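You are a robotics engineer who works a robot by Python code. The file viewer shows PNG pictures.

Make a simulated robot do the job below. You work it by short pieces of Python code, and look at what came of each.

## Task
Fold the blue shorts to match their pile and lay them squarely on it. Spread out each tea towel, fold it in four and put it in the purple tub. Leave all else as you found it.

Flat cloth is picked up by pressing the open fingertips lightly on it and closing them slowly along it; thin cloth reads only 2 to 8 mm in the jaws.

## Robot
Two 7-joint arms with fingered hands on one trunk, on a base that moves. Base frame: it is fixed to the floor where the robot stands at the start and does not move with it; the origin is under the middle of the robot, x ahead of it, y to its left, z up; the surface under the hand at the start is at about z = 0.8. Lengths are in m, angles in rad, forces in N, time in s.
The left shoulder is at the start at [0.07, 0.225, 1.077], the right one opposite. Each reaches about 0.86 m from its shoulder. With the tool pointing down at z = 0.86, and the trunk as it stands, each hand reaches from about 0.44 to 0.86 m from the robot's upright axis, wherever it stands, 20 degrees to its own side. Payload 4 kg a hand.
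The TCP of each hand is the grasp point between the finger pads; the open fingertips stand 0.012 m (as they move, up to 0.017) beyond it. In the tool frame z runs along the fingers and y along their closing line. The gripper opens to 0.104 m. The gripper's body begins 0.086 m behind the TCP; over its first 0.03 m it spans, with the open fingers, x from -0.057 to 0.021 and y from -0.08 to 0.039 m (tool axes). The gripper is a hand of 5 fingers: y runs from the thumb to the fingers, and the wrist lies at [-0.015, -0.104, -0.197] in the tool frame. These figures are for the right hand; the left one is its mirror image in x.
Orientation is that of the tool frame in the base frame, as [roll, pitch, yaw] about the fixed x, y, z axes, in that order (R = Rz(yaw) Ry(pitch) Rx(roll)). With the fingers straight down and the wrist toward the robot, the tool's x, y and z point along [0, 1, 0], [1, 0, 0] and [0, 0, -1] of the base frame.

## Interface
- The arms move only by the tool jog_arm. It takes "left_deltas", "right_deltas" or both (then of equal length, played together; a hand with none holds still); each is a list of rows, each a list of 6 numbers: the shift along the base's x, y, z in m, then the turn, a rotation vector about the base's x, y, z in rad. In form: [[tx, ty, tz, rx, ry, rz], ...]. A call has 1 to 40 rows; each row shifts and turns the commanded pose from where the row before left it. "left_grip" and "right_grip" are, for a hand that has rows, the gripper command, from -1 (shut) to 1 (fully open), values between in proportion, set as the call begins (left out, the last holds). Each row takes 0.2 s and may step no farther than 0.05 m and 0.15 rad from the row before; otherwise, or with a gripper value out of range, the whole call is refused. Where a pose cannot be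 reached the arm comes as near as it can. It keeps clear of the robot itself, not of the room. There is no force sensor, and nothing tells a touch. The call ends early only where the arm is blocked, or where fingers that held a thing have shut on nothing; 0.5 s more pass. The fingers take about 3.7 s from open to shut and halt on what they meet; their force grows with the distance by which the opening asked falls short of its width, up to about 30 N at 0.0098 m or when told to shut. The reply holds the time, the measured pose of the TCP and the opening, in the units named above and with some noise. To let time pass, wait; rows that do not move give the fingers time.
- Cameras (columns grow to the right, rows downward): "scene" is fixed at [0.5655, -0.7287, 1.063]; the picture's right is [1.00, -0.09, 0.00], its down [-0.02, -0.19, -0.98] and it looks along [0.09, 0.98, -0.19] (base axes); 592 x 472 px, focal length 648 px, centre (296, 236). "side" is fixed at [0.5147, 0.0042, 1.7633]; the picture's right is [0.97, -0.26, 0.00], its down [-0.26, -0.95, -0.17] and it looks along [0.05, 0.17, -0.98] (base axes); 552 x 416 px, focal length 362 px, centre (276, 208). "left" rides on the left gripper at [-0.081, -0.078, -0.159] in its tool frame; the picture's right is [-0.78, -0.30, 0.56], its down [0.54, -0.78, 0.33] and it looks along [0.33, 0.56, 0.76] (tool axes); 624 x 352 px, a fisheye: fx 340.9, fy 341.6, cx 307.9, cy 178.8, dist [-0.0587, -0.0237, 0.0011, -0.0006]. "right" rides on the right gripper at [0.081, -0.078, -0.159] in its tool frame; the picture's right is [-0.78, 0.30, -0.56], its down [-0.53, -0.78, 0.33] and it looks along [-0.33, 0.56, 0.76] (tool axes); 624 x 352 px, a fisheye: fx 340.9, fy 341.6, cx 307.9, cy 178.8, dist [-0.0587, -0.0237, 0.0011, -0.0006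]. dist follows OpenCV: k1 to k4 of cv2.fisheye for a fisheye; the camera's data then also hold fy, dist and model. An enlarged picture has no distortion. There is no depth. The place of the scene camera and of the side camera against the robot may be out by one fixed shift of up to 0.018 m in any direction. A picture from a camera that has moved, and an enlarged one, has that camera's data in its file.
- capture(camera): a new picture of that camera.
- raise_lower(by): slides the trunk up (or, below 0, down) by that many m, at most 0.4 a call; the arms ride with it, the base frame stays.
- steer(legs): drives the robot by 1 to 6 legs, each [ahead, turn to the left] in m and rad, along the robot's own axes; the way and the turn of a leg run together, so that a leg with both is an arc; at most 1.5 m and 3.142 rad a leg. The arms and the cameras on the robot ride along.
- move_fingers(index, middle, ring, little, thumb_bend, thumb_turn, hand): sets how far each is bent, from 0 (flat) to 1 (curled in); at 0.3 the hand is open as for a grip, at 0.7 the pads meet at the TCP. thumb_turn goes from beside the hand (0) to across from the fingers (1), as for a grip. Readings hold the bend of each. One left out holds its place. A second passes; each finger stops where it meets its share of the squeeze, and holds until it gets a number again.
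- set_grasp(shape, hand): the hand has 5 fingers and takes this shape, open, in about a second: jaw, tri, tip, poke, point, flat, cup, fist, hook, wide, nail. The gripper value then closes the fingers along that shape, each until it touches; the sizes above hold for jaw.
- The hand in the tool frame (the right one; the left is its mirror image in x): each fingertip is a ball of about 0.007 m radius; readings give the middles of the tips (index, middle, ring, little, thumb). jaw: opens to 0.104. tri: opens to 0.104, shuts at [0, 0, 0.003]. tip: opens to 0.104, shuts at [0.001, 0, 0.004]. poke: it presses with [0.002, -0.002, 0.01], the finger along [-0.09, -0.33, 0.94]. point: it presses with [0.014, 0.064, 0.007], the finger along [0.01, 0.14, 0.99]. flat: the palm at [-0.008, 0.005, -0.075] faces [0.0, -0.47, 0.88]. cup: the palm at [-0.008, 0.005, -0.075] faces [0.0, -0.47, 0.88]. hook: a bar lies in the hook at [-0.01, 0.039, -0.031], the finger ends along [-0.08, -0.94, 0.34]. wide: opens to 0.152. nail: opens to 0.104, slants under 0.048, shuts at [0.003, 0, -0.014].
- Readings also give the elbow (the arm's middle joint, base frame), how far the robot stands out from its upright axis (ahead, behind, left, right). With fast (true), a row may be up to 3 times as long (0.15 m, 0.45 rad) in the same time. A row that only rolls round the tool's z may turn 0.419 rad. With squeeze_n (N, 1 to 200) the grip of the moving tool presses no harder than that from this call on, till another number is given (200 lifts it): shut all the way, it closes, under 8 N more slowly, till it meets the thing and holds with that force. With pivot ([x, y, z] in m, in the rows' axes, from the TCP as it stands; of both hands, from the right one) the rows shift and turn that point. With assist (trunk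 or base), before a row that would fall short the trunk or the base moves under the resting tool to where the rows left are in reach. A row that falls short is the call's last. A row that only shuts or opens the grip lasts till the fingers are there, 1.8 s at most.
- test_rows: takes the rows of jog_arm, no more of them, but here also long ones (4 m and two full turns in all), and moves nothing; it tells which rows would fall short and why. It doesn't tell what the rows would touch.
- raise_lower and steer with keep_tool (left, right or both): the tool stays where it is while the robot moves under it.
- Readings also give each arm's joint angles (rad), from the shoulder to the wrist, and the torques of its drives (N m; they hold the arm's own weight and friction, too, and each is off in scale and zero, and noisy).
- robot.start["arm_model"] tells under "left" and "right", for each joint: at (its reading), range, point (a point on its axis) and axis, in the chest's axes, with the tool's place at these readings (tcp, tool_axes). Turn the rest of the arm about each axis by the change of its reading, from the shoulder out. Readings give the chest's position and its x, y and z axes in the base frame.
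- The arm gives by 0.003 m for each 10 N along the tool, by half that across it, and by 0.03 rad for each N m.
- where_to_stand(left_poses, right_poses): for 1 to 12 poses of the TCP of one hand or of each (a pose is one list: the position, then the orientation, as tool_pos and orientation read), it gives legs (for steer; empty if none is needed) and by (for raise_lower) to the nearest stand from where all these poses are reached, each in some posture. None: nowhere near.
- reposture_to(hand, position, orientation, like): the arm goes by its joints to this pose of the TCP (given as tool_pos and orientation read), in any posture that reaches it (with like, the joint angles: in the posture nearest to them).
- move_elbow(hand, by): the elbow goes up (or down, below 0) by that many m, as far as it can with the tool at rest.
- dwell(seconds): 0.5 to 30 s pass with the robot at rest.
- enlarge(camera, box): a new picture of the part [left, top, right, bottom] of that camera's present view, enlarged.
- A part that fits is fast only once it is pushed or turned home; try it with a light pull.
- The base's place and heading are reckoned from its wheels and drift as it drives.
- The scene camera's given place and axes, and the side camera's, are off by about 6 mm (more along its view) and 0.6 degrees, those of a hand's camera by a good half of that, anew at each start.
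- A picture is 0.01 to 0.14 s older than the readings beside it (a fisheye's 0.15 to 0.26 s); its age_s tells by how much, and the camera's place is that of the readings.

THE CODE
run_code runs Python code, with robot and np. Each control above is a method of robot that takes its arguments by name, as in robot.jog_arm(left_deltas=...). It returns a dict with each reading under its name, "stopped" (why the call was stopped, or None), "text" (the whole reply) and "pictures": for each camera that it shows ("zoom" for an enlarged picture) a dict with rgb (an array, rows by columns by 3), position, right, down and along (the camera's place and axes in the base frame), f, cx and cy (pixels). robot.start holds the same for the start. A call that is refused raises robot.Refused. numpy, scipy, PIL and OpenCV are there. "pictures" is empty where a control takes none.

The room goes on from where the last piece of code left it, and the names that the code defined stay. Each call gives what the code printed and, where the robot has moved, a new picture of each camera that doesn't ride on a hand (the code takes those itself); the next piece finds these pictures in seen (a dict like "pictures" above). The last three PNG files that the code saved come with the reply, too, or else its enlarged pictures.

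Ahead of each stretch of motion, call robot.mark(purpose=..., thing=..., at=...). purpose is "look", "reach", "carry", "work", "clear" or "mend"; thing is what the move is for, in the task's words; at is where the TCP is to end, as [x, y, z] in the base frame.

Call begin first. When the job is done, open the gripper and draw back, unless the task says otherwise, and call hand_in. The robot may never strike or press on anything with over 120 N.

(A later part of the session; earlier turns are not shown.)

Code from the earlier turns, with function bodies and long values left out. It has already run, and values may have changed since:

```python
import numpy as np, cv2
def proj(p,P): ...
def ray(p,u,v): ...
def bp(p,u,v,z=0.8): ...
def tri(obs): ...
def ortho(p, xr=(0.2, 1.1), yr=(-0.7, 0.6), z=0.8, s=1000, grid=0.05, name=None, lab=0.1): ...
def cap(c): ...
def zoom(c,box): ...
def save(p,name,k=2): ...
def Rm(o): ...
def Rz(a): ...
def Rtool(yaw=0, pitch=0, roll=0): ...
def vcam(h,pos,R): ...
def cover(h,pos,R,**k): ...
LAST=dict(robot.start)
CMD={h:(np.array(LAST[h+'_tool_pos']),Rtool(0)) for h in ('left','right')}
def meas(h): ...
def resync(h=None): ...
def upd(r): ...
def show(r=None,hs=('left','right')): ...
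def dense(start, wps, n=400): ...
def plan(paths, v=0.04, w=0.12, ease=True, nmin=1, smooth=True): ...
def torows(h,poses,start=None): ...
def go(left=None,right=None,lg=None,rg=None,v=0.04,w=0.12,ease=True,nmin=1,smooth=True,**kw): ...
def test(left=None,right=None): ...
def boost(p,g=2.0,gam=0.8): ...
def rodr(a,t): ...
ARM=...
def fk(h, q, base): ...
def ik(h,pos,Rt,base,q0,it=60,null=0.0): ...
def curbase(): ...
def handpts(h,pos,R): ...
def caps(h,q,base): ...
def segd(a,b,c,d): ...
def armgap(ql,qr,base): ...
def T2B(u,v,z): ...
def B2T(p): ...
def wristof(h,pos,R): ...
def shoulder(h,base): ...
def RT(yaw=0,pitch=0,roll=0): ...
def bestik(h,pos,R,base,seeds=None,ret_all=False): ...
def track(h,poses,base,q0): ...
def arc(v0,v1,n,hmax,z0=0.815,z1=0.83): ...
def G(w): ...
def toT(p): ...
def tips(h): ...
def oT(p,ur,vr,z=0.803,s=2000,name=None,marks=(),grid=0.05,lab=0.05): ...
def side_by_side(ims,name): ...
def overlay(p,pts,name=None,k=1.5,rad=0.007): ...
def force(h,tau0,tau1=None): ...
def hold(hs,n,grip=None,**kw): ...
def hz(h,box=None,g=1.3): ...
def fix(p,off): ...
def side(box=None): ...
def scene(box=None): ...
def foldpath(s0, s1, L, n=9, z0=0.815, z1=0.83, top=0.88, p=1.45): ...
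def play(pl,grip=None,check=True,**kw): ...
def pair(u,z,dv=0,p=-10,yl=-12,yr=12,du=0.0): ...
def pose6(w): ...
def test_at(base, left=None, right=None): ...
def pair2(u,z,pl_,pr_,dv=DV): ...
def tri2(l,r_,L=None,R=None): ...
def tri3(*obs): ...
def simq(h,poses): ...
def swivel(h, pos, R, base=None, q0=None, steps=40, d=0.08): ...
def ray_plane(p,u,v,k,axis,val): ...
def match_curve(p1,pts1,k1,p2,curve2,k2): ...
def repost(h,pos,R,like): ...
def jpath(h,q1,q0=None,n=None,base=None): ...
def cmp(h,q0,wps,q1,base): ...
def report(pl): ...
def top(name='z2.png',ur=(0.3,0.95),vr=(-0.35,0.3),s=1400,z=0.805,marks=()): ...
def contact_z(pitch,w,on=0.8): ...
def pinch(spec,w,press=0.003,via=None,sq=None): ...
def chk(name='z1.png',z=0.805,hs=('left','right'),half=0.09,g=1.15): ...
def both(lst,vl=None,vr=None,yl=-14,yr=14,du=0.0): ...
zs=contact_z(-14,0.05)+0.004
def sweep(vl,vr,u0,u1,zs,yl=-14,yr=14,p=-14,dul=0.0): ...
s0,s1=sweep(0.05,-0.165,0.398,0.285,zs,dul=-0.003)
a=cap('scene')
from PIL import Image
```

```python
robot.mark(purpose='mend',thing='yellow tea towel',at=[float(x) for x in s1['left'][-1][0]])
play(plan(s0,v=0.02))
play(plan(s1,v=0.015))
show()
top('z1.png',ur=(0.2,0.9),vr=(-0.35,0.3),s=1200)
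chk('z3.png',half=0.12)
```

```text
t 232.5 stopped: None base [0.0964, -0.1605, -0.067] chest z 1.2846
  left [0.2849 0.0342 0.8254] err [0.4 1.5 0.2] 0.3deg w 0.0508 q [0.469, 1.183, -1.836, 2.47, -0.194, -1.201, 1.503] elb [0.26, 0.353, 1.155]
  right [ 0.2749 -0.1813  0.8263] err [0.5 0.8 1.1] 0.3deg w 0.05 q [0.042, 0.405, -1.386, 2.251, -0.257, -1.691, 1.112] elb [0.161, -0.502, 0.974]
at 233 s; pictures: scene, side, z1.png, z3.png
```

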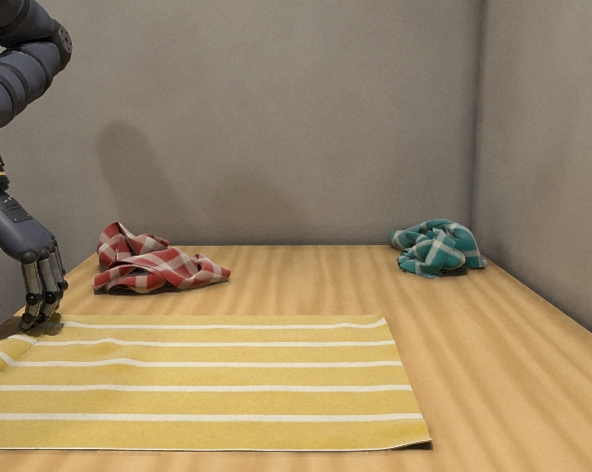

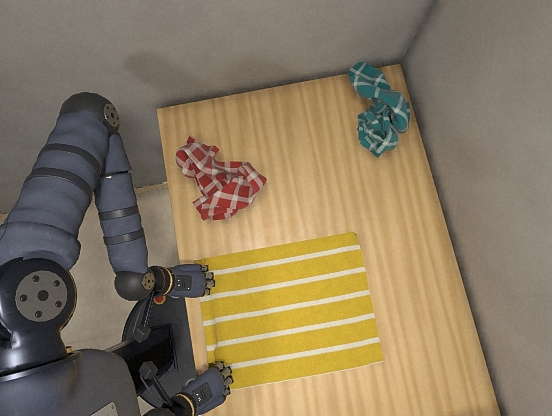

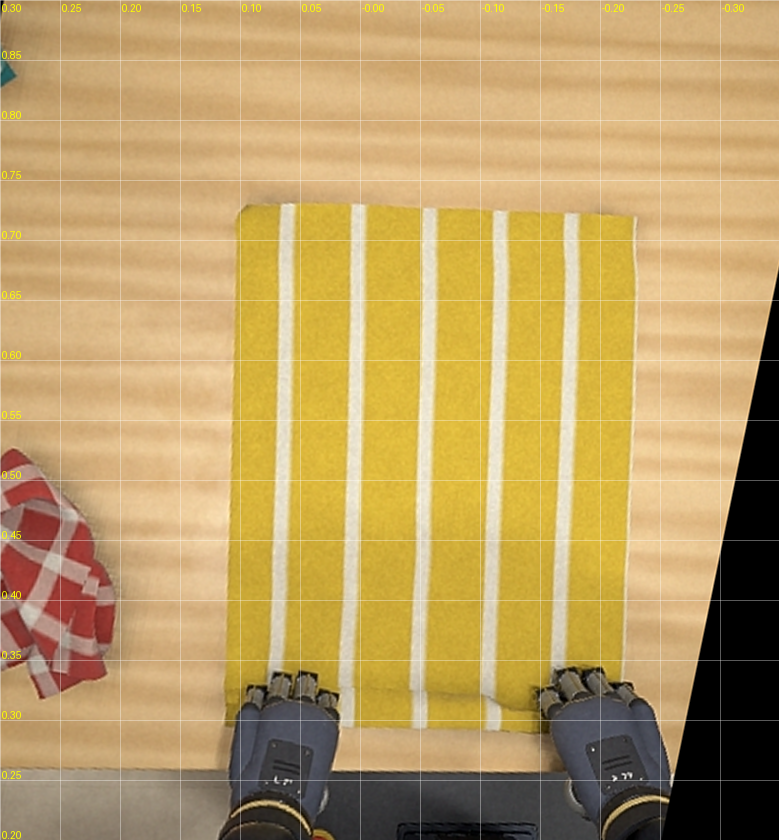

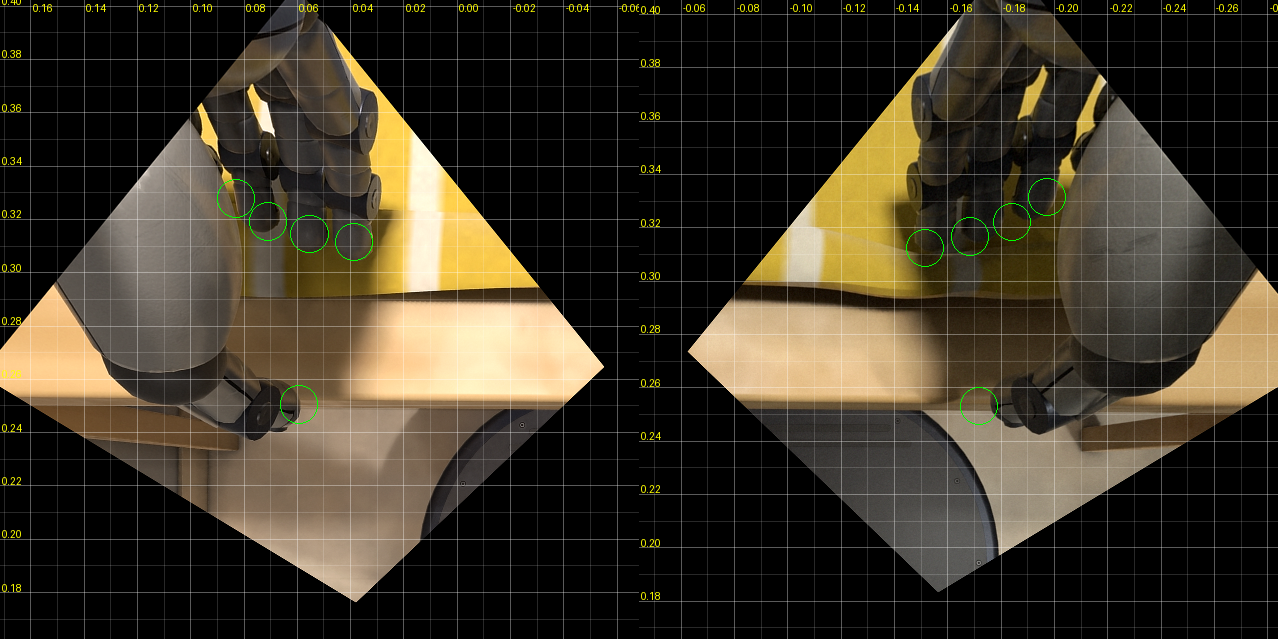

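```python
a=boost(zoom('left',(150,100,450,352)),1.4,0.85); b=boost(zoom('right',(174,100,474,352)),1.4,0.85)
side_by_side([overlay(a,[],k=1.0),overlay(b,[],k=1.0)],'z1.png')
s=zoom('scene',(0,280,160,470)); Image.fromarray(s['rgb']).save('z2.png')
a=side((170,240,290,410)); oT(a,(0.24,0.42),(-0.28,0.16),s=2600,z=0.805,name='z3.png')
```

```text
at 233 s; pictures: z1.png, z2.png, z3.png
```

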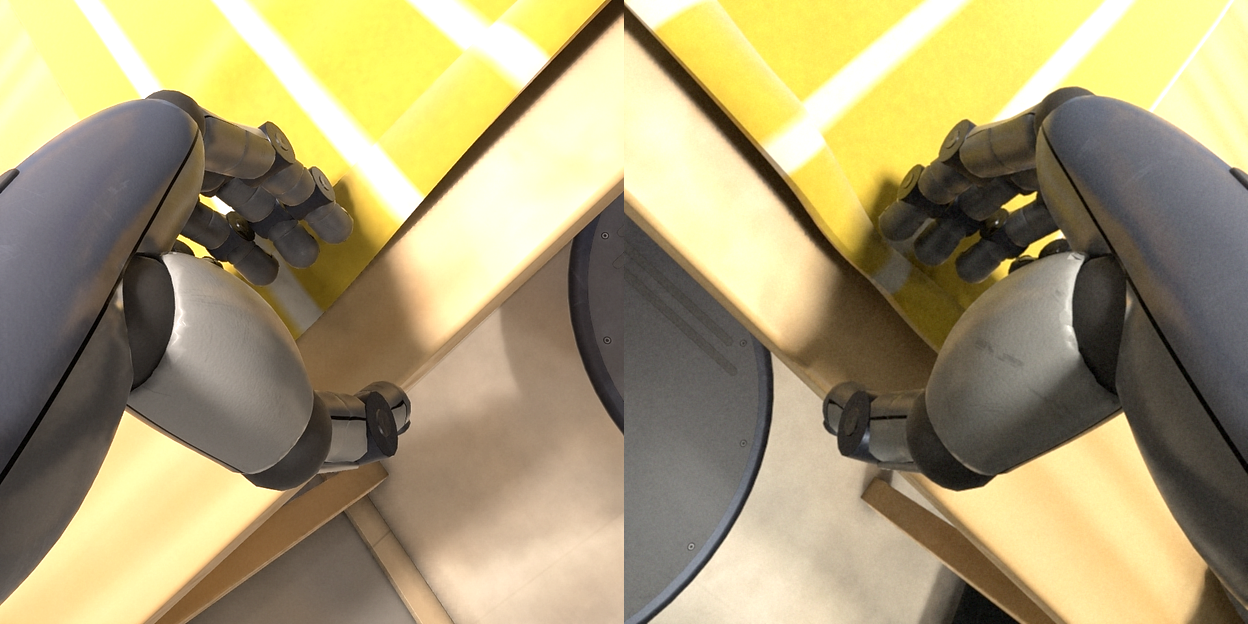

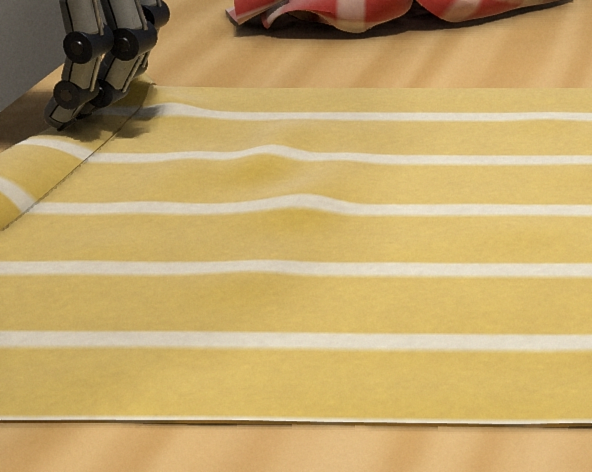

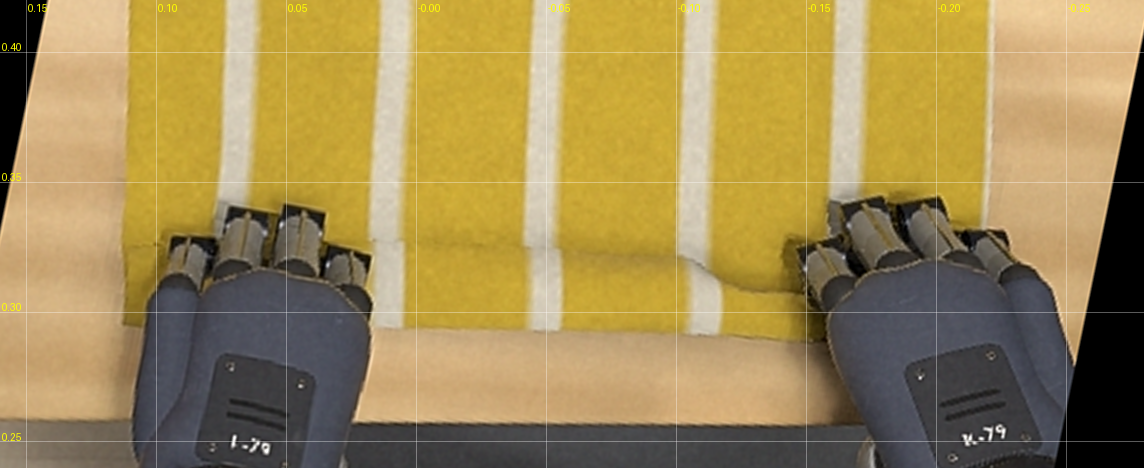

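```python
for h in ('left','right'):
    print(h,np.round(LAST[h+'_fingertips'],4).tolist(), np.round([B2T(t) for t in tips(h)],3).tolist())
print(ARM['left']['rng'].round(2).tolist()); print(ARM['right']['rng'].round(2).tolist())
cl=B2T(CMD['left'][0]); cr=B2T(CMD['right'][0])
pa={'left':[(T2B(cl[0]+0.004,cl[1],0.845),RT(-12,-11)),(T2B(0.335,0.045,0.852),RT(-8,2))],'right':[(T2B(cr[0]+0.004,cr[1],0.845),RT(12,-11)),(T2B(0.333,-0.165,0.852),RT(8,2))]}
pl=plan(pa,v=0.02); report(pl)
pb={'left':pa['left']+[(T2B(0.335,0.045,0.813),RT(-8,2)),(T2B(0.30,0.05,0.813),RT(-8,2))],'right':pa['right']+[(T2B(0.333,-0.165,0.813),RT(8,2)),(T2B(0.298,-0.17,0.813),RT(8,2))]}
report(plan(pb,v=0.02))
```

```text
left [[-0.0053, 0.0332, 0.0032], [0.0116, 0.0322, 0.0038], [0.0279, 0.032, 0.0], [0.0415, 0.0347, -0.012], [0.0, -0.0333, 0.0017]] [[0.312, 0.039, 0.814], [0.315, 0.055, 0.814], [0.319, 0.071, 0.818], [0.328, 0.083, 0.829], [0.25, 0.059, 0.832]]
right [[0.0059, 0.0312, 0.0041], [-0.0115, 0.0314, 0.0044], [-0.0281, 0.0319, 0.0004], [-0.0432, 0.035, -0.0125], [0.0005, -0.0334, 0.0032]] [[0.313, -0.151, 0.815], [0.317, -0.168, 0.815], [0.322, -0.184, 0.818], [0.332, -0.197, 0.83], [0.253, -0.172, 0.831]]
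[[-1.15, 2.97], [-0.4, 2.57], [-2.57, 2.57], [0.03, 2.51], [-2.86, 2.86], [-2.01, 2.01], [-3.0, 3.0]]
[[-1.15, 2.97], [-0.4, 2.57], [-2.57, 2.57], [0.03, 2.51], [-2.86, 2.86], [-2.01, 2.01], [-3.0, 3.0]]
left 5 rows; ikerr 0.0053 elbow end [0.24 0.37 1.15] minz 1.15 max v 0.37 wrist minz 1.05 q end [ 0.49  1.17 -1.88  2.49 -0.5  -1.3   1.7 ] margin [1.62 1.37 0.67 0.   2.37 0.71 1.3 ] max step 0.12
right 5 rows; ikerr 0.0003 elbow end [ 0.2  -0.5   0.98] minz 0.97 max v -0.49 wrist minz 1.05 q end [ 0.06  0.42 -1.44  2.27 -0.54 -1.66  1.22] margin [1.19 0.81 1.12 0.21 2.32 0.28 1.79] max step 0.1
span [0.21  0.215] gap 0.016
left 9 rows; ikerr 0.0049 elbow end [0.23 0.36 1.14] minz 1.14 max v 0.37 wrist minz 1.01 q end [ 0.38  1.13 -1.93  2.37 -0.66 -1.29  1.8 ] margin [1.53 1.37 0.64 0.   2.2  0.72 1.2 ] max step 0.11
right 9 rows; ikerr 0.0003 elbow end [ 0.17 -0.51  0.98] minz 0.97 max v -0.49 wrist minz 1.01 q end [-0.01  0.46 -1.51  2.18 -0.65 -1.56  1.33] margin [1.14 0.8  1.06 0.21 2.21 0.28 1.68] max step 0.09
span [0.21 0.22] gap 0.016
at 233 s; pictures: none, as the robot has not moved
```

```python
pa={'left':[(T2B(cl[0]+0.006,cl[1],0.842),RT(-13,-12)),(T2B(0.335,0.045,0.838),RT(-11,-2))],'right':[(T2B(cr[0]+0.006,cr[1],0.842),RT(13,-12)),(T2B(0.333,-0.165,0.838),RT(11,-2))]}
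pl=plan(pa,v=0.015); report(pl)
robot.mark(purpose='mend',thing='yellow tea towel',at=[float(x) for x in pa['left'][-1][0]])
play(pl,{'left':G(0.022),'right':G(0.022)})
show()
for h in ('left','right'):
    print(h,np.round(LAST[h+'_fingertips'],4).tolist(), np.round([B2T(t) for t in tips(h)],3).tolist())
a=boost(zoom('left',(150,100,450,352)),1.2,0.95); b=boost(zoom('right',(174,100,474,352)),1.2,0.95)
side_by_side([overlay(a,[],k=1.0),overlay(b,[],k=1.0)],'z1.png')
chk('z2.png',half=0.08)
a=side((170,240,290,410)); oT(a,(0.24,0.42),(-0.28,0.16),s=2600,z=0.805,name='z3.png')
```

```text
left 6 rows; ikerr 0.0011 elbow end [0.24 0.37 1.15] minz 1.15 max v 0.37 wrist minz 1.04 q end [ 0.48  1.17 -1.81  2.45 -0.38 -1.21  1.61] margin [1.62 1.37 0.73 0.   2.49 0.77 1.39] max step 0.08
right 6 rows; ikerr 0.0003 elbow end [ 0.2  -0.5   0.98] minz 0.97 max v -0.49 wrist minz 1.04 q end [ 0.08  0.43 -1.41  2.25 -0.43 -1.61  1.17] margin [1.2  0.8  1.16 0.22 2.44 0.29 1.83] max step 0.06
span [0.21  0.215] gap 0.02
t 234.2 stopped: None base [0.0964, -0.1605, -0.067] chest z 1.2854
  left [0.3384 0.0257 0.8379] err [ 1.3  1.2 -0.1] 0.2deg w 0.0214 q [0.45, 1.182, -1.775, 2.449, -0.37, -1.197, 1.6] elb [0.259, 0.353, 1.155]
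  right [ 0.3231 -0.1845  0.8388] err [0.8 0.5 0.8] 0.3deg w 0.0222 q [0.079, 0.433, -1.408, 2.25, -0.433, -1.616, 1.176] elb [0.172, -0.511, 0.979]
left [[-0.0063, 0.0178, 0.0044], [0.0113, 0.0177, 0.0039], [0.0286, 0.019, -0.0006], [0.0429, 0.0212, -0.0119], [-0.0001, -0.0186, 0.0026]] [[0.352, 0.037, 0.833], [0.356, 0.054, 0.833], [0.36, 0.071, 0.838], [0.366, 0.084, 0.849], [0.318, 0.05, 0.836]]
right [[0.0063, 0.0184, 0.0038], [-0.0116, 0.0181, 0.0038], [-0.0279, 0.0177, 0.0001], [-0.0432, 0.0194, -0.0121], [0.0001, -0.0195, 0.0034]] [[0.351, -0.155, 0.834], [0.354, -0.172, 0.834], [0.356, -0.189, 0.838], [0.361, -0.203, 0.85], [0.314, -0.168, 0.836]]
at 234 s; pictures: scene, side, z1.png, z2.png, z3.png
```

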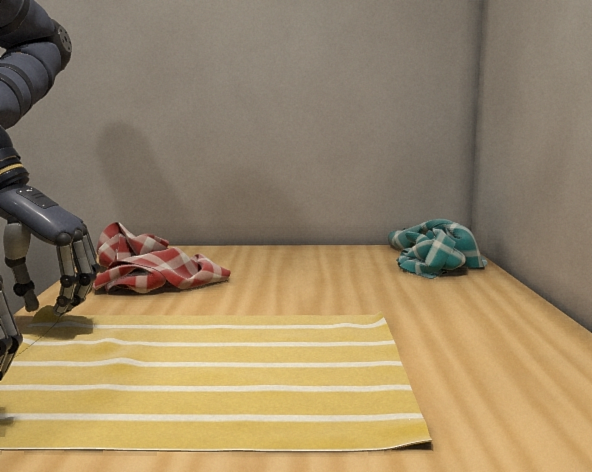

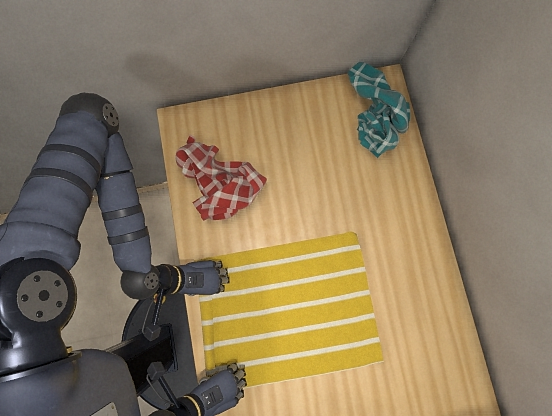

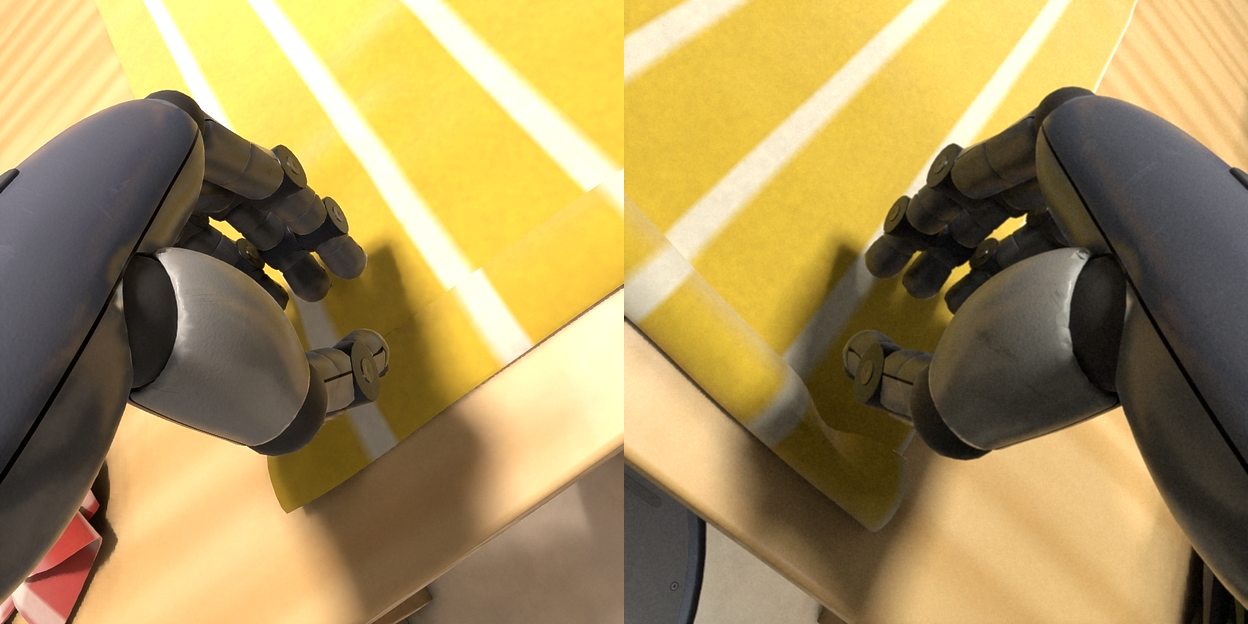

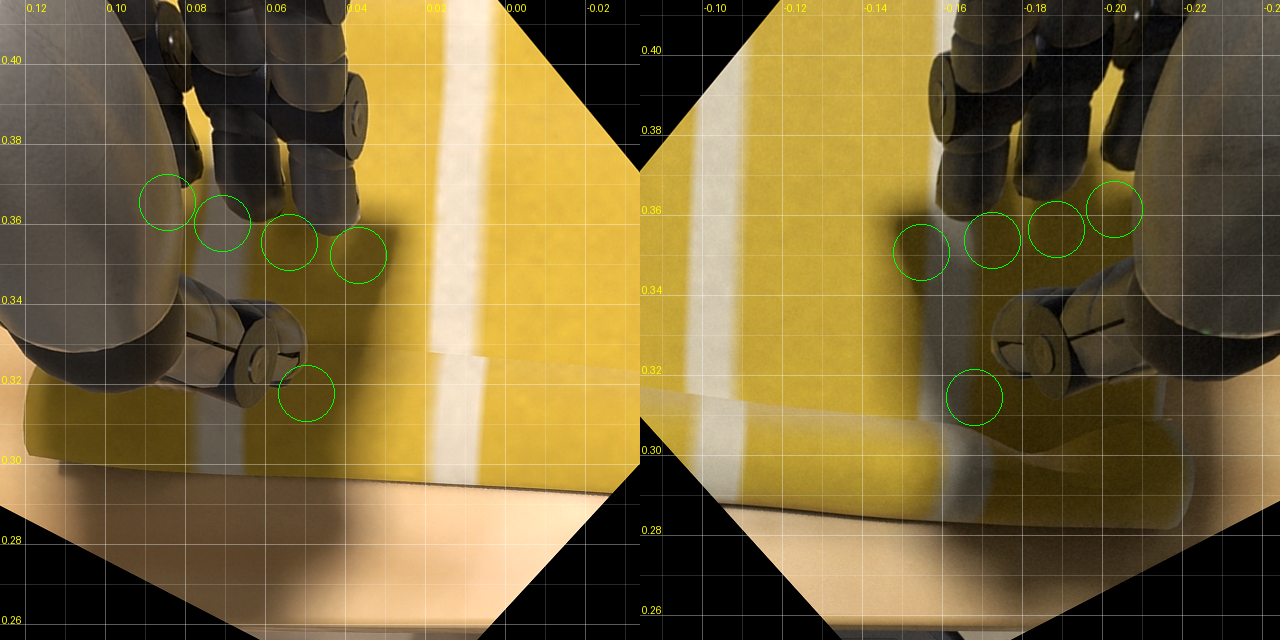

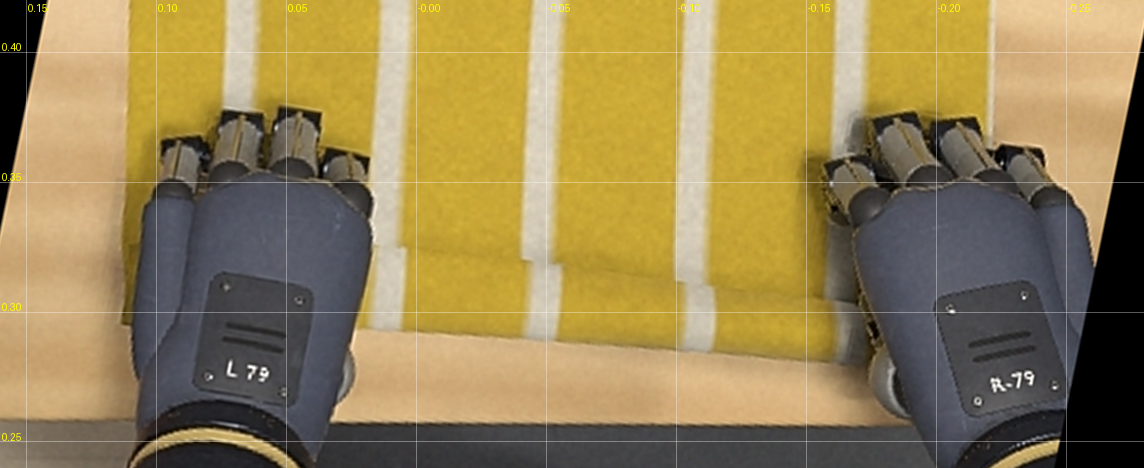

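```python
RL_,RR_=RT(-11,1.5),RT(11,1.5)
pL=T2B(0.336,0.045,0.811); pR=T2B(0.317,-0.163,0.811)
d0={'left':[(pL+[0,0,0.016],RL_),(pL,RL_)],'right':[(pR+[0,0,0.019],RR_),(pR,RR_)]}
pl=plan(d0,v=0.012); report(pl)
play(pl); show()
ims=[hz('left',(200,130,420,350),1.2),hz('right',(204,130,424,350),1.2)]; side_by_side(ims,'z1.png')
```

```text
left 5 rows; ikerr 0.0001 elbow end [0.23 0.36 1.14] minz 1.14 max v 0.37 wrist minz 1.01 q end [ 0.39  1.14 -1.79  2.35 -0.53 -1.17  1.69] margin [1.54 1.39 0.77 0.07 2.34 0.8  1.31] max step 0.06
right 5 rows; ikerr 0.0002 elbow end [ 0.19 -0.51  0.98] minz 0.98 max v -0.5 wrist minz 1.01 q end [ 0.03  0.46 -1.48  2.17 -0.57 -1.52  1.27] margin [1.19 0.84 1.09 0.27 2.29 0.4  1.73] max step 0.07
span [0.209 0.209] gap 0.023
t 235.6 stopped: None base [0.0964, -0.1605, -0.067] chest z 1.2859
  left [0.3382 0.0251 0.8135] err [0.1 0.7 2.5] 0.1deg w 0.0216 q [0.414, 1.138, -1.813, 2.351, -0.522, -1.176, 1.693] elb [0.258, 0.347, 1.141]
  right [ 0.3065 -0.1811  0.8138] err [0.  0.9 2.8] 0.3deg w 0.0222 q [0.04, 0.454, -1.48, 2.173, -0.562, -1.527, 1.274] elb [0.158, -0.517, 0.981]
at 236 s; pictures: scene, side, z1.png
```

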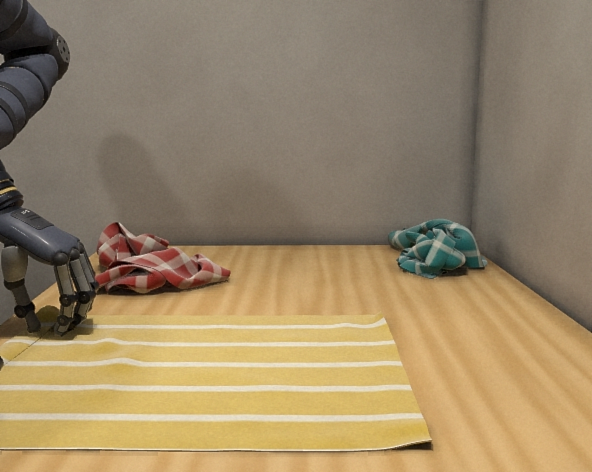

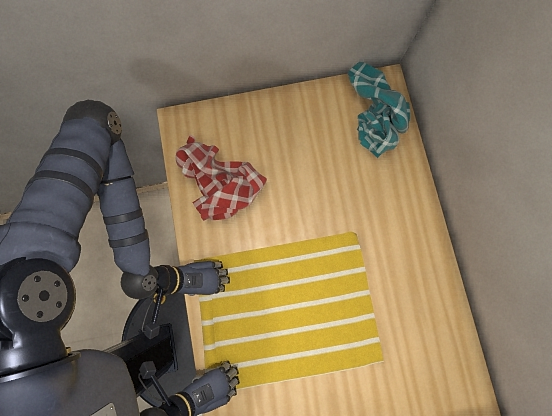

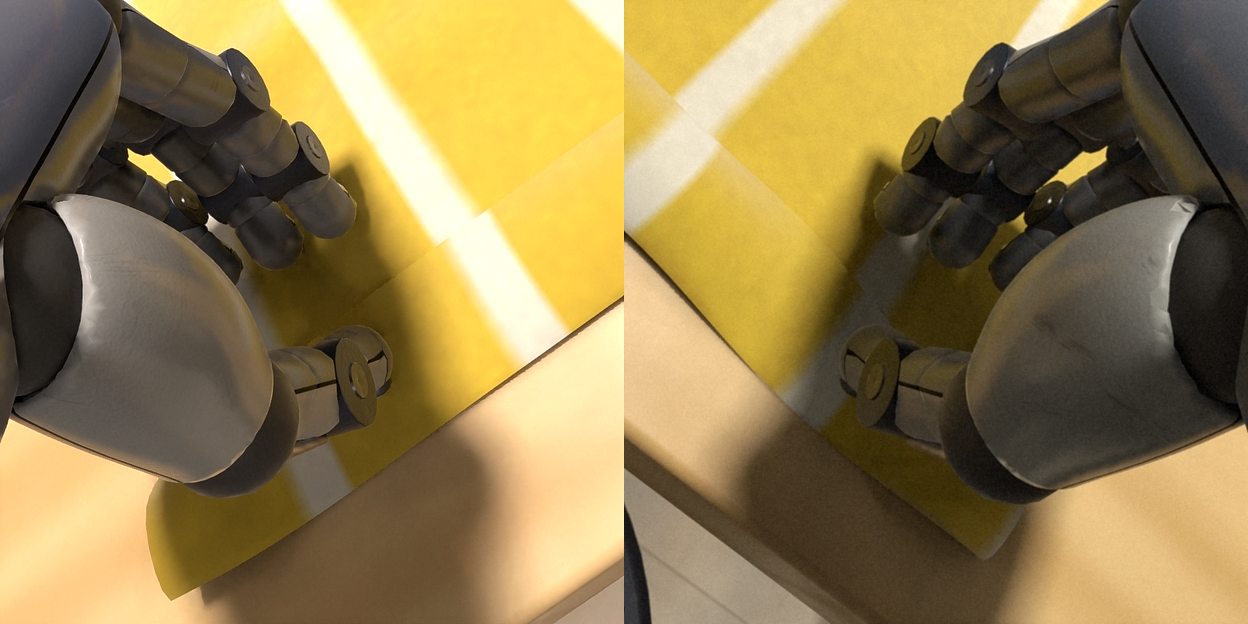

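```python
dw=0.068
d1={'left':[(pL-RL_[:,1]*np.array([1,1,0])*dw/2+[0,0,0.0008],RL_)],'right':[(pR-RR_[:,1]*np.array([1,1,0])*dw/2+[0,0,0.0008],RR_)]}
pl=plan(d1,nmin=11,ease=False); report(pl)
play(pl,{'left':G(0.022+dw),'right':G(0.022+dw)}); show()
for h in ('left','right'): print(h, np.round([B2T(t) for t in tips(h)],3).tolist())
ims=[hz('left',(180,100,450,352),1.2),hz('right',(174,100,444,352),1.2)]; side_by_side(ims,'z1.png')
top('z2.png',ur=(0.2,0.8),vr=(-0.3,0.2),s=1500)
```

```text
left 11 rows; ikerr 0.0 elbow end [0.22 0.36 1.14] minz 1.14 max v 0.36 wrist minz 1.01 q end [ 0.34  1.16 -1.86  2.36 -0.65 -1.2   1.75] margin [1.49 1.4  0.71 0.15 2.21 0.8  1.26] max step 0.01
right 11 rows; ikerr 0.0 elbow end [ 0.17 -0.51  0.98] minz 0.98 max v -0.51 wrist minz 1.01 q end [-0.02  0.48 -1.54  2.19 -0.66 -1.54  1.31] margin [1.13 0.86 1.03 0.33 2.21 0.47 1.69] max step 0.01
span [0.21  0.222] gap 0.028
t 238.2 stopped: None base [0.0964, -0.1605, -0.067] chest z 1.2846
  left [0.3056 0.0346 0.8116] err [ 0.4  1.7 -0.2] 0.2deg w 0.087 q [0.325, 1.166, -1.848, 2.365, -0.651, -1.204, 1.742] elb [0.242, 0.352, 1.143]
  right [ 0.2731 -0.1854  0.8128] err [0.3 1.1 1. ] 0.3deg w 0.0894 q [-0.014, 0.478, -1.546, 2.194, -0.653, -1.55, 1.316] elb [0.14, -0.523, 0.983]
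left [[0.352, 0.037, 0.81], [0.356, 0.054, 0.809], [0.36, 0.071, 0.812], [0.361, 0.085, 0.83], [0.252, 0.063, 0.807]]
right [[0.334, -0.153, 0.81], [0.338, -0.17, 0.81], [0.341, -0.186, 0.814], [0.344, -0.202, 0.831], [0.232, -0.178, 0.809]]
at 238 s; pictures: scene, side, z1.png, z2.png
```

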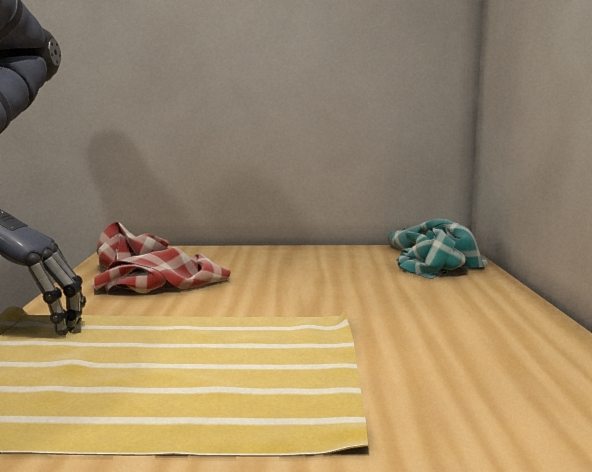

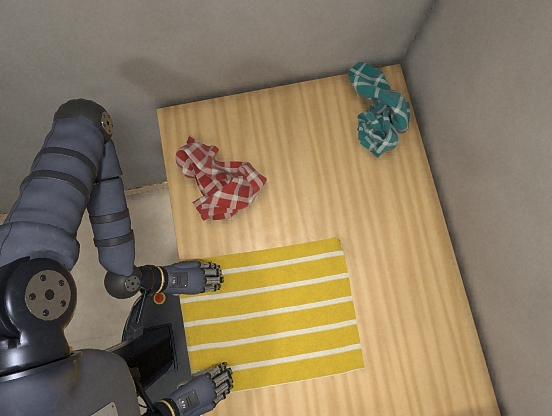

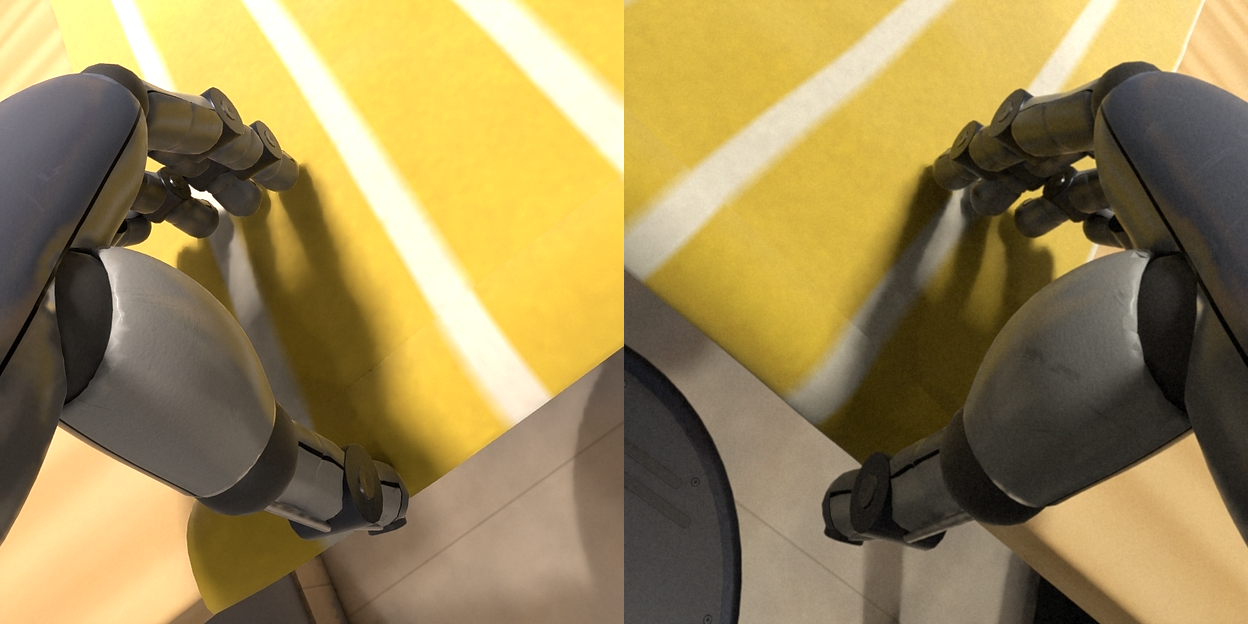

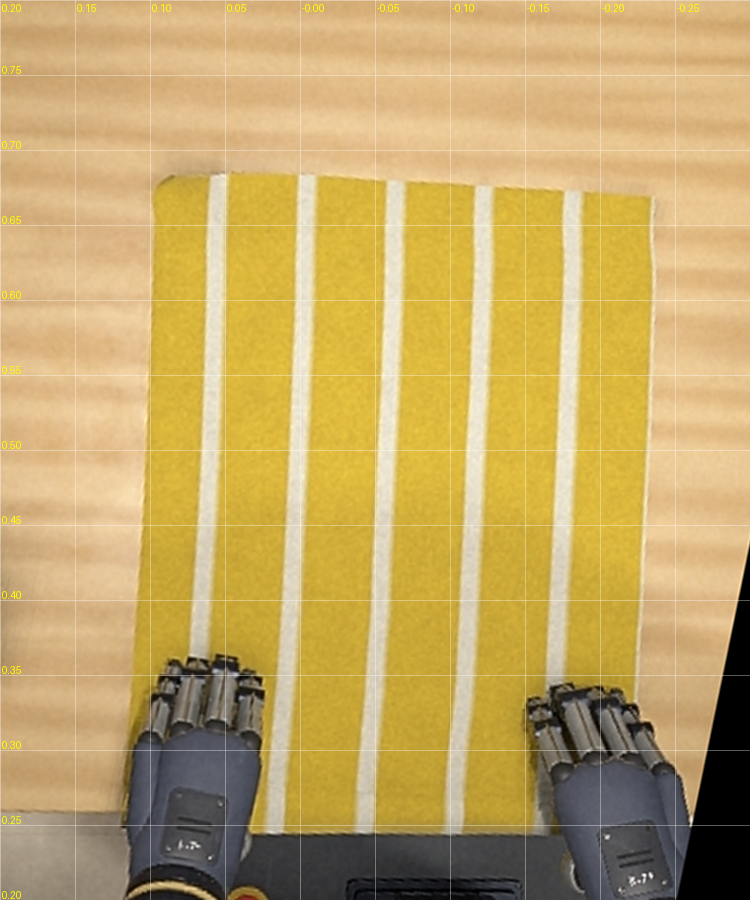

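```python
for h in ('left','right'): print(h,np.round(LAST[h+'_fingertips'],4).tolist())
def ftip(h): 
    t=tips(h); return (t[0]+t[1])/2
def pose_from_f(h,fpos,R,w,fz=0.004):
    sx=0.0026 if h=='left' else -0.0026
    return (np.asarray(fpos)-R@np.array([sx,w/2+0.007,fz]),R)
FL=B2T(ftip('left')); FR=B2T(ftip('right')); print(FL,FR)
wl,wr=0.087,0.089
def pp(h,F,du,z,yaw,p,w): return pose_from_f(h,T2B(F[0]+du,F[1],z),RT(yaw,p),w,fz=0.0045)
pa={'left':[pp('left',FL,0,0.8068,-11,-9,wl),pp('left',FL,0.022,0.8068,-11,-9,wl)],'right':[pp('right',FR,0,0.8068,11,-9,wr),pp('right',FR,0.022,0.8068,11,-9,wr)]}
pl=plan(pa,v=0.008,w=0.06,smooth=False); report(pl)
robot.mark(purpose='mend',thing='yellow tea towel',at=[float(x) for x in pa['left'][-1][0]])
play(pl); show()
for h in ('left','right'): print(h, np.round([B2T(t) for t in tips(h)],4).tolist())
top('z2.png',ur=(0.2,0.8),vr=(-0.3,0.2),s=1500)
```

```text
left [[-0.0062, 0.0514, 0.0034], [0.0113, 0.052, 0.0044], [0.0279, 0.0524, 0.0009], [0.0428, 0.0517, -0.0172], [0.0, -0.0523, 0.0033]]
right [[0.006, 0.0516, 0.0039], [-0.0116, 0.0523, 0.0039], [-0.0281, 0.0523, 0.0001], [-0.0438, 0.0528, -0.017], [0.0003, -0.0532, 0.0029]]
[0.35424173 0.04583553 0.80908372] [ 0.33554174 -0.16138304  0.81016746]
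left 7 rows; ikerr 0.0002 elbow end [0.24 0.37 1.15] minz 1.14 max v 0.37 wrist minz 1.01 q end [ 0.5   1.17 -1.78  2.41 -0.19 -1.16  1.55] margin [1.5  1.39 0.72 0.09 2.27 0.81 1.29] max step 0.12
right 7 rows; ikerr 0.0001 elbow end [ 0.2  -0.5   0.98] minz 0.98 max v -0.5 wrist minz 1.01 q end [ 0.06  0.43 -1.4   2.23 -0.33 -1.63  1.18] margin [1.14 0.83 1.04 0.28 2.25 0.36 1.71] max step 0.09
span [0.222 0.222] gap 0.028
t 240.1 stopped: None base [0.0964, -0.1605, -0.067] chest z 1.285
  left [0.3303 0.0337 0.8201] err [0.2 1.1 1. ] 0.3deg w 0.088 q [0.511, 1.171, -1.791, 2.409, -0.202, -1.161, 1.555] elb [0.267, 0.351, 1.1551]
  right [ 0.2967 -0.1855  0.8206] err [-0.3  1.4  1.3] 0.5deg w 0.0888 q [0.047, 0.426, -1.391, 2.224, -0.346, -1.632, 1.171] elb [0.162, -0.509, 0.977]
left [[0.3758, 0.0381, 0.809], [0.3796, 0.0552, 0.8079], [0.3837, 0.0713, 0.8113], [0.3885, 0.0856, 0.8293], [0.2764, 0.0637, 0.8247]]
right [[0.3559, -0.1517, 0.8091], [0.3599, -0.1688, 0.809], [0.3635, -0.1849, 0.8128], [0.3695, -0.1997, 0.8297], [0.2553, -0.1767, 0.8256]]
at 240 s; pictures: scene, side, z2.png
```

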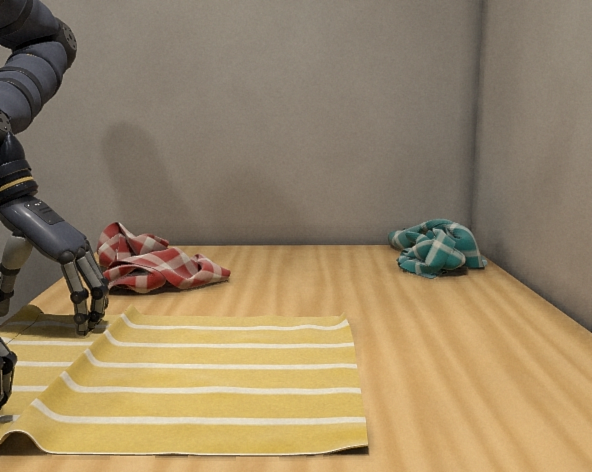

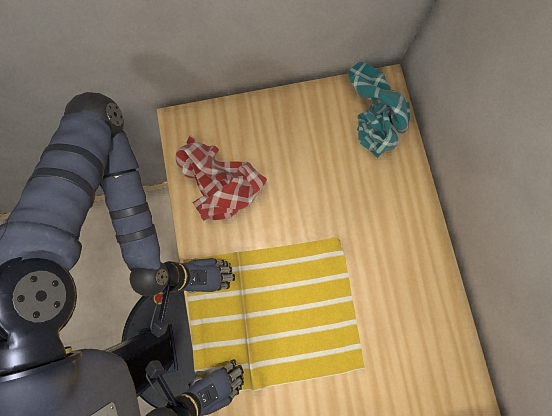

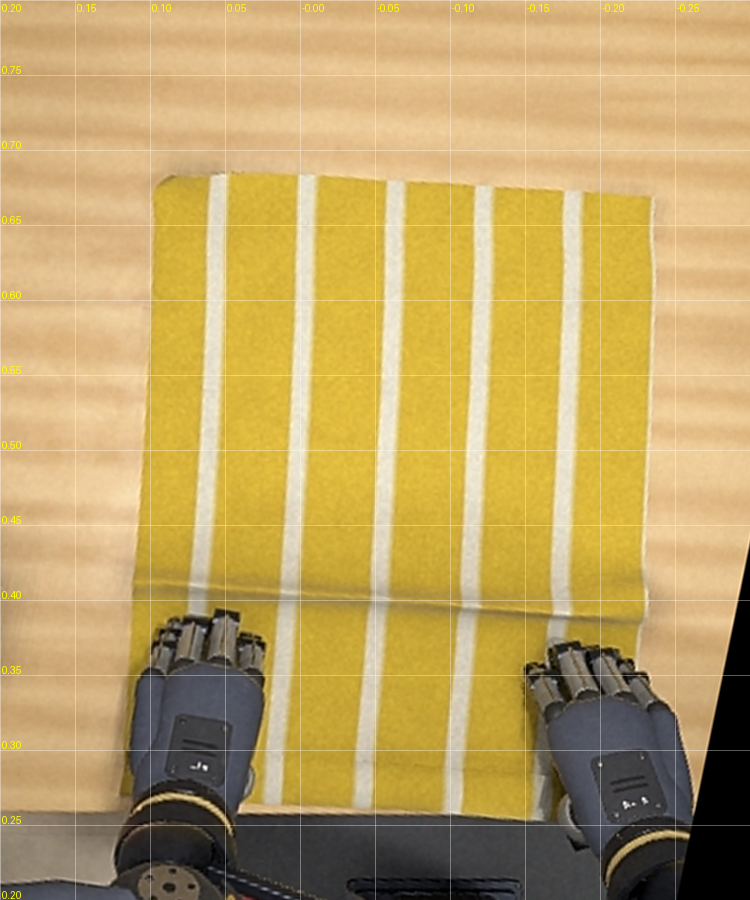

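```python
pa={'left':[pp('left',FL,-0.002,0.8068,-11,-9,wl)],'right':[pp('right',FR,-0.002,0.8068,11,-9,wr)]}
pl=plan(pa,v=0.012,w=0.06,smooth=False)
play(pl)
def fp(h,u,v,z,yaw,p,w): return pose_from_f(h,T2B(u,v,z),RT(yaw,p),w,fz=0.004)
w_=0.045
pb={'left':[fp('left',0.365,0.046,0.838,-11,-9,0.07),fp('left',0.50,0.046,0.86,-11,-9,w_),fp('left',0.62,0.046,0.838,-11,-9,w_),fp('left',0.63,0.046,0.8068,-11,-9,w_)],
    'right':[fp('right',0.347,-0.161,0.838,11,-9,0.07),fp('right',0.49,-0.17,0.86,11,-9,w_),fp('right',0.61,-0.175,0.838,11,-9,w_),fp('right',0.62,-0.175,0.8068,11,-9,w_)]}
pl=plan(pb,v=0.03); report(pl)
play(pl,{'left':G(w_),'right':G(w_)}); show()
for h in ('left','right'): print(h, np.round([B2T(t) for t in tips(h)],4).tolist())
top('z2.png',ur=(0.2,0.8),vr=(-0.3,0.2),s=1500)
```

```text
left 13 rows; ikerr 0.0 elbow end [0.36 0.31 1.15] minz 1.15 max v 0.37 wrist minz 1.03 q end [ 0.94  0.86 -1.57  1.75  0.61 -0.89  1.04] margin [1.63 1.26 0.76 0.01 2.24 0.79 1.44] max step 0.12
right 13 rows; ikerr 0.0 elbow end [ 0.34 -0.45  1.01] minz 0.97 max v -0.45 wrist minz 1.03 q end [ 0.49  0.28 -0.98  1.64  0.22 -1.34  0.79] margin [1.19 0.68 1.14 0.21 2.49 0.27 1.83] max step 0.1
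span [0.217 0.227] gap 0.022
Traceback (most recent call last):
  File "code98", line 9, in <module>
    play(pl,{'left':G(w_),'right':G(w_)}); show()
    ~~~~^^^^^^^^^^^^^^^^^^^^^^^^^^^^^^^^^
  File "code36", line 10, in play
    if not t.startswith('every row'): raise RuntimeError('not moved: '+t[:700])
                                      ^^^^^^^^^^^^^^^^^^^^^^^^^^^^^^^^^^^^^^^^^
RuntimeError: not moved: right hand would fall short: row 3 (row 3: the arm would meet the robot's body; short by 0.022 m and 0.0 rad; another posture of the arm reaches the last pose; with assist the robot looks for a place from which the rows are in reach)
left fingertips at the last pose, as now bent (base frame): [[0.651, -0.005, 0.804], [0.655, 0.012, 0.803], [0.66, 0.028, 0.806], [0.666, 0.042, 0.824], [0.552, 0.027, 0.821]]
right fingertips at the last pose, as now bent (base frame): [[0.629, -0.2, 0.804], [0.631, -0.217, 0.804], [0.634, -0.234, 0.808], [0.639, -0.248, 0.825], [0.527, -0.219, 0.821]]
at 242 s; pictures: scene, side
```

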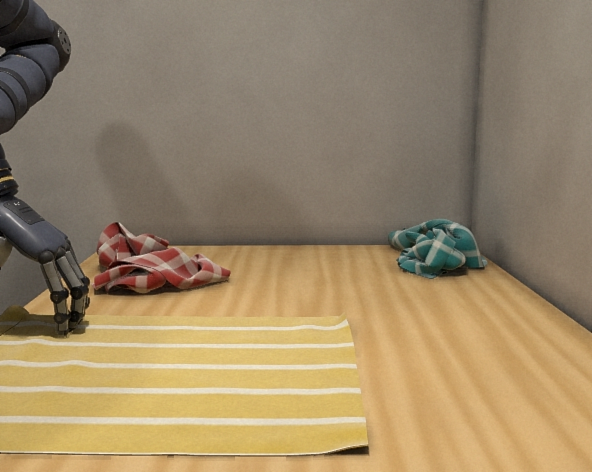

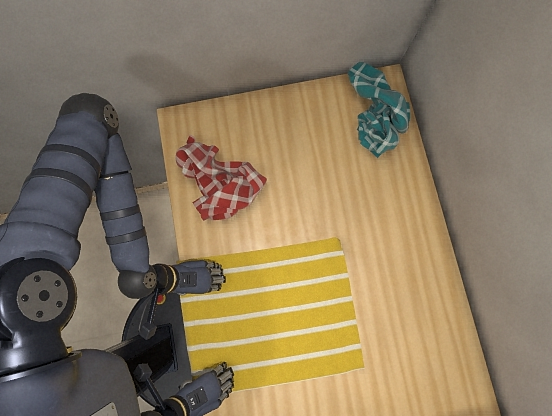

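```python
pb={'left':[fp('left',0.365,0.046,0.826,-11,-9,0.08),fp('left',0.50,0.046,0.836,-11,-9,w_),fp('left',0.615,0.046,0.83,-11,-9,w_),fp('left',0.63,0.046,0.8068,-11,-9,w_)],
    'right':[fp('right',0.347,-0.163,0.826,11,-9,0.08),fp('right',0.49,-0.175,0.836,11,-9,w_),fp('right',0.605,-0.175,0.83,11,-9,w_),fp('right',0.62,-0.175,0.8068,11,-9,w_)]}
pl=plan(pb,v=0.03); report(pl)
play(pl,{'left':G(w_),'right':G(w_)}); show()
for h in ('left','right'): print(h, np.round([B2T(t) for t in tips(h)],4).tolist())
top('z2.png',ur=(0.2,0.8),vr=(-0.3,0.2),s=1500)
```

```text
left 13 rows; ikerr 0.0002 elbow end [0.37 0.31 1.15] minz 1.15 max v 0.37 wrist minz 1.03 q end [ 0.96  0.86 -1.59  1.75  0.61 -0.89  1.05] margin [1.63 1.26 0.76 0.05 2.25 0.81 1.44] max step 0.11
right 13 rows; ikerr 0.0003 elbow end [ 0.34 -0.46  1.01] minz 0.98 max v -0.46 wrist minz 1.03 q end [ 0.52  0.29 -1.01  1.64  0.24 -1.33  0.82] margin [1.19 0.69 1.14 0.24 2.5  0.32 1.83] max step 0.1
span [0.222 0.227] gap 0.028
t 244.7 stopped: None base [0.0964, -0.1605, -0.067] chest z 1.2851
  left [0.6035 0.0132 0.8167] err [0.1 1.1 1.3] 0.2deg w 0.0448 q [0.953, 0.864, -1.581, 1.756, 0.607, -0.887, 1.04] elb [0.383, 0.285, 1.152]
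  right [ 0.5797 -0.2129  0.8171] err [0.1 0.8 1.7] 0.3deg w 0.0456 q [0.515, 0.288, -1.012, 1.639, 0.229, -1.335, 0.819] elb [0.314, -0.478, 1.011]
left [[0.629, 0.0393, 0.8081], [0.6313, 0.0556, 0.8077], [0.6369, 0.0722, 0.8122], [0.6436, 0.0856, 0.8239], [0.5717, 0.0561, 0.8186]]
right [[0.6189, -0.166, 0.8085], [0.6211, -0.1827, 0.8085], [0.6253, -0.1984, 0.8129], [0.6322, -0.2132, 0.8241], [0.5616, -0.1831, 0.8183]]
at 245 s; pictures: scene, side, z2.png
```

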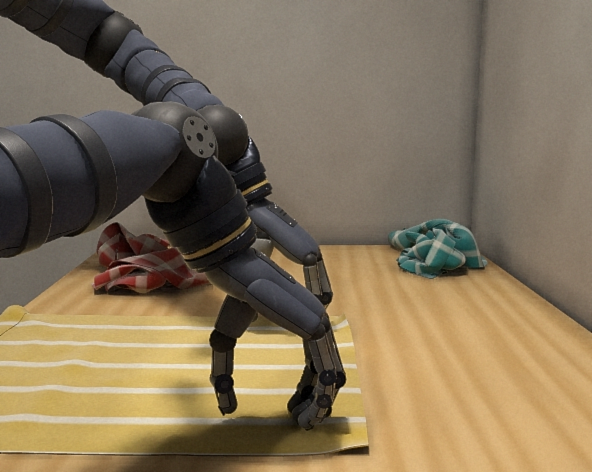

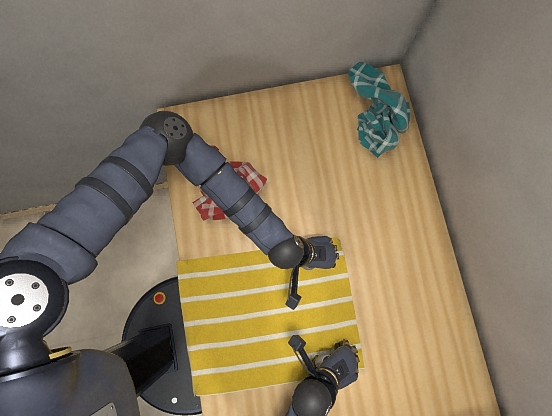

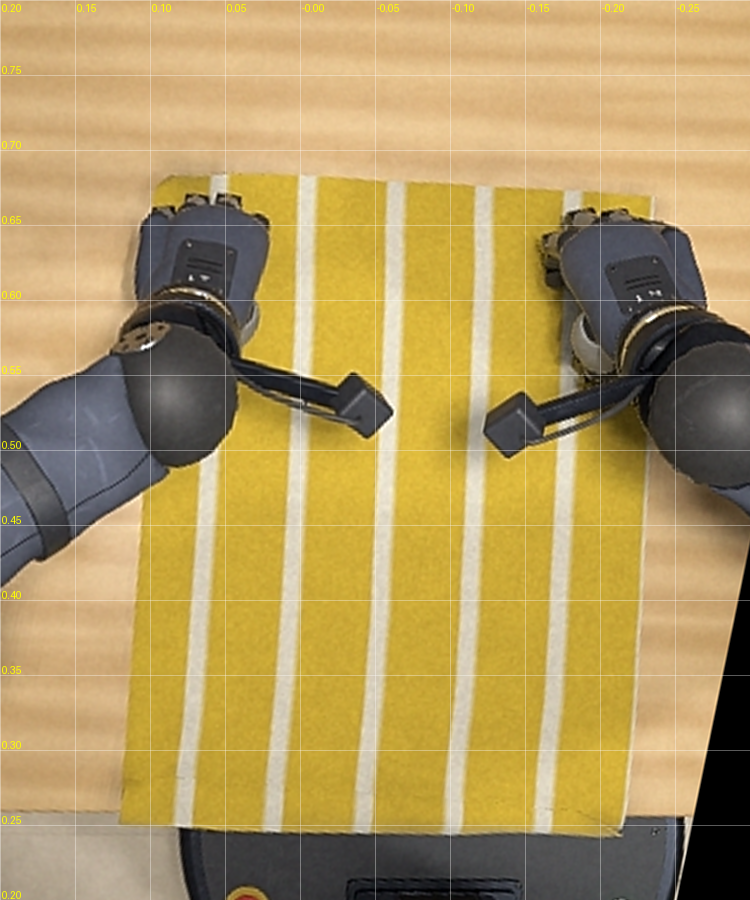

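```python
pc={'left':[fp('left',0.735,0.056,0.8068,-11,-9,w_)],'right':[fp('right',0.734,-0.165,0.8068,11,-9,w_)]}
pl=plan(pc,v=0.02); report(pl); play(pl)
top('z2.png',ur=(0.25,0.85),vr=(-0.3,0.2),s=1500)
a=side((190,240,310,410)); oT(a,(0.28,0.46),(-0.28,0.16),s=2600,z=0.805,name='z3.png')
s=zoom('scene',(0,280,160,470)); Image.fromarray(s['rgb']).save('z1.png')
```

```text
left 7 rows; ikerr 0.0003 elbow end [0.41 0.26 1.15] minz 1.15 max v 0.3 wrist minz 1.03 q end [ 1.07  0.67 -1.58  1.32  0.9  -0.77  0.73] margin [1.9  1.07 0.99 0.8  1.96 1.13 1.99] max step 0.08
right 7 rows; ikerr 0.0002 elbow end [ 0.4  -0.4   1.05] minz 1.01 max v -0.4 wrist minz 1.03 q end [ 0.74  0.11 -0.96  1.14  0.36 -1.14  0.63] margin [1.69 0.52 1.56 0.92 2.5  0.69 2.2 ] max step 0.1
span [0.227 0.227] gap 0.031
at 247 s; pictures: scene, side, z2.png, z3.png, z1.png
```

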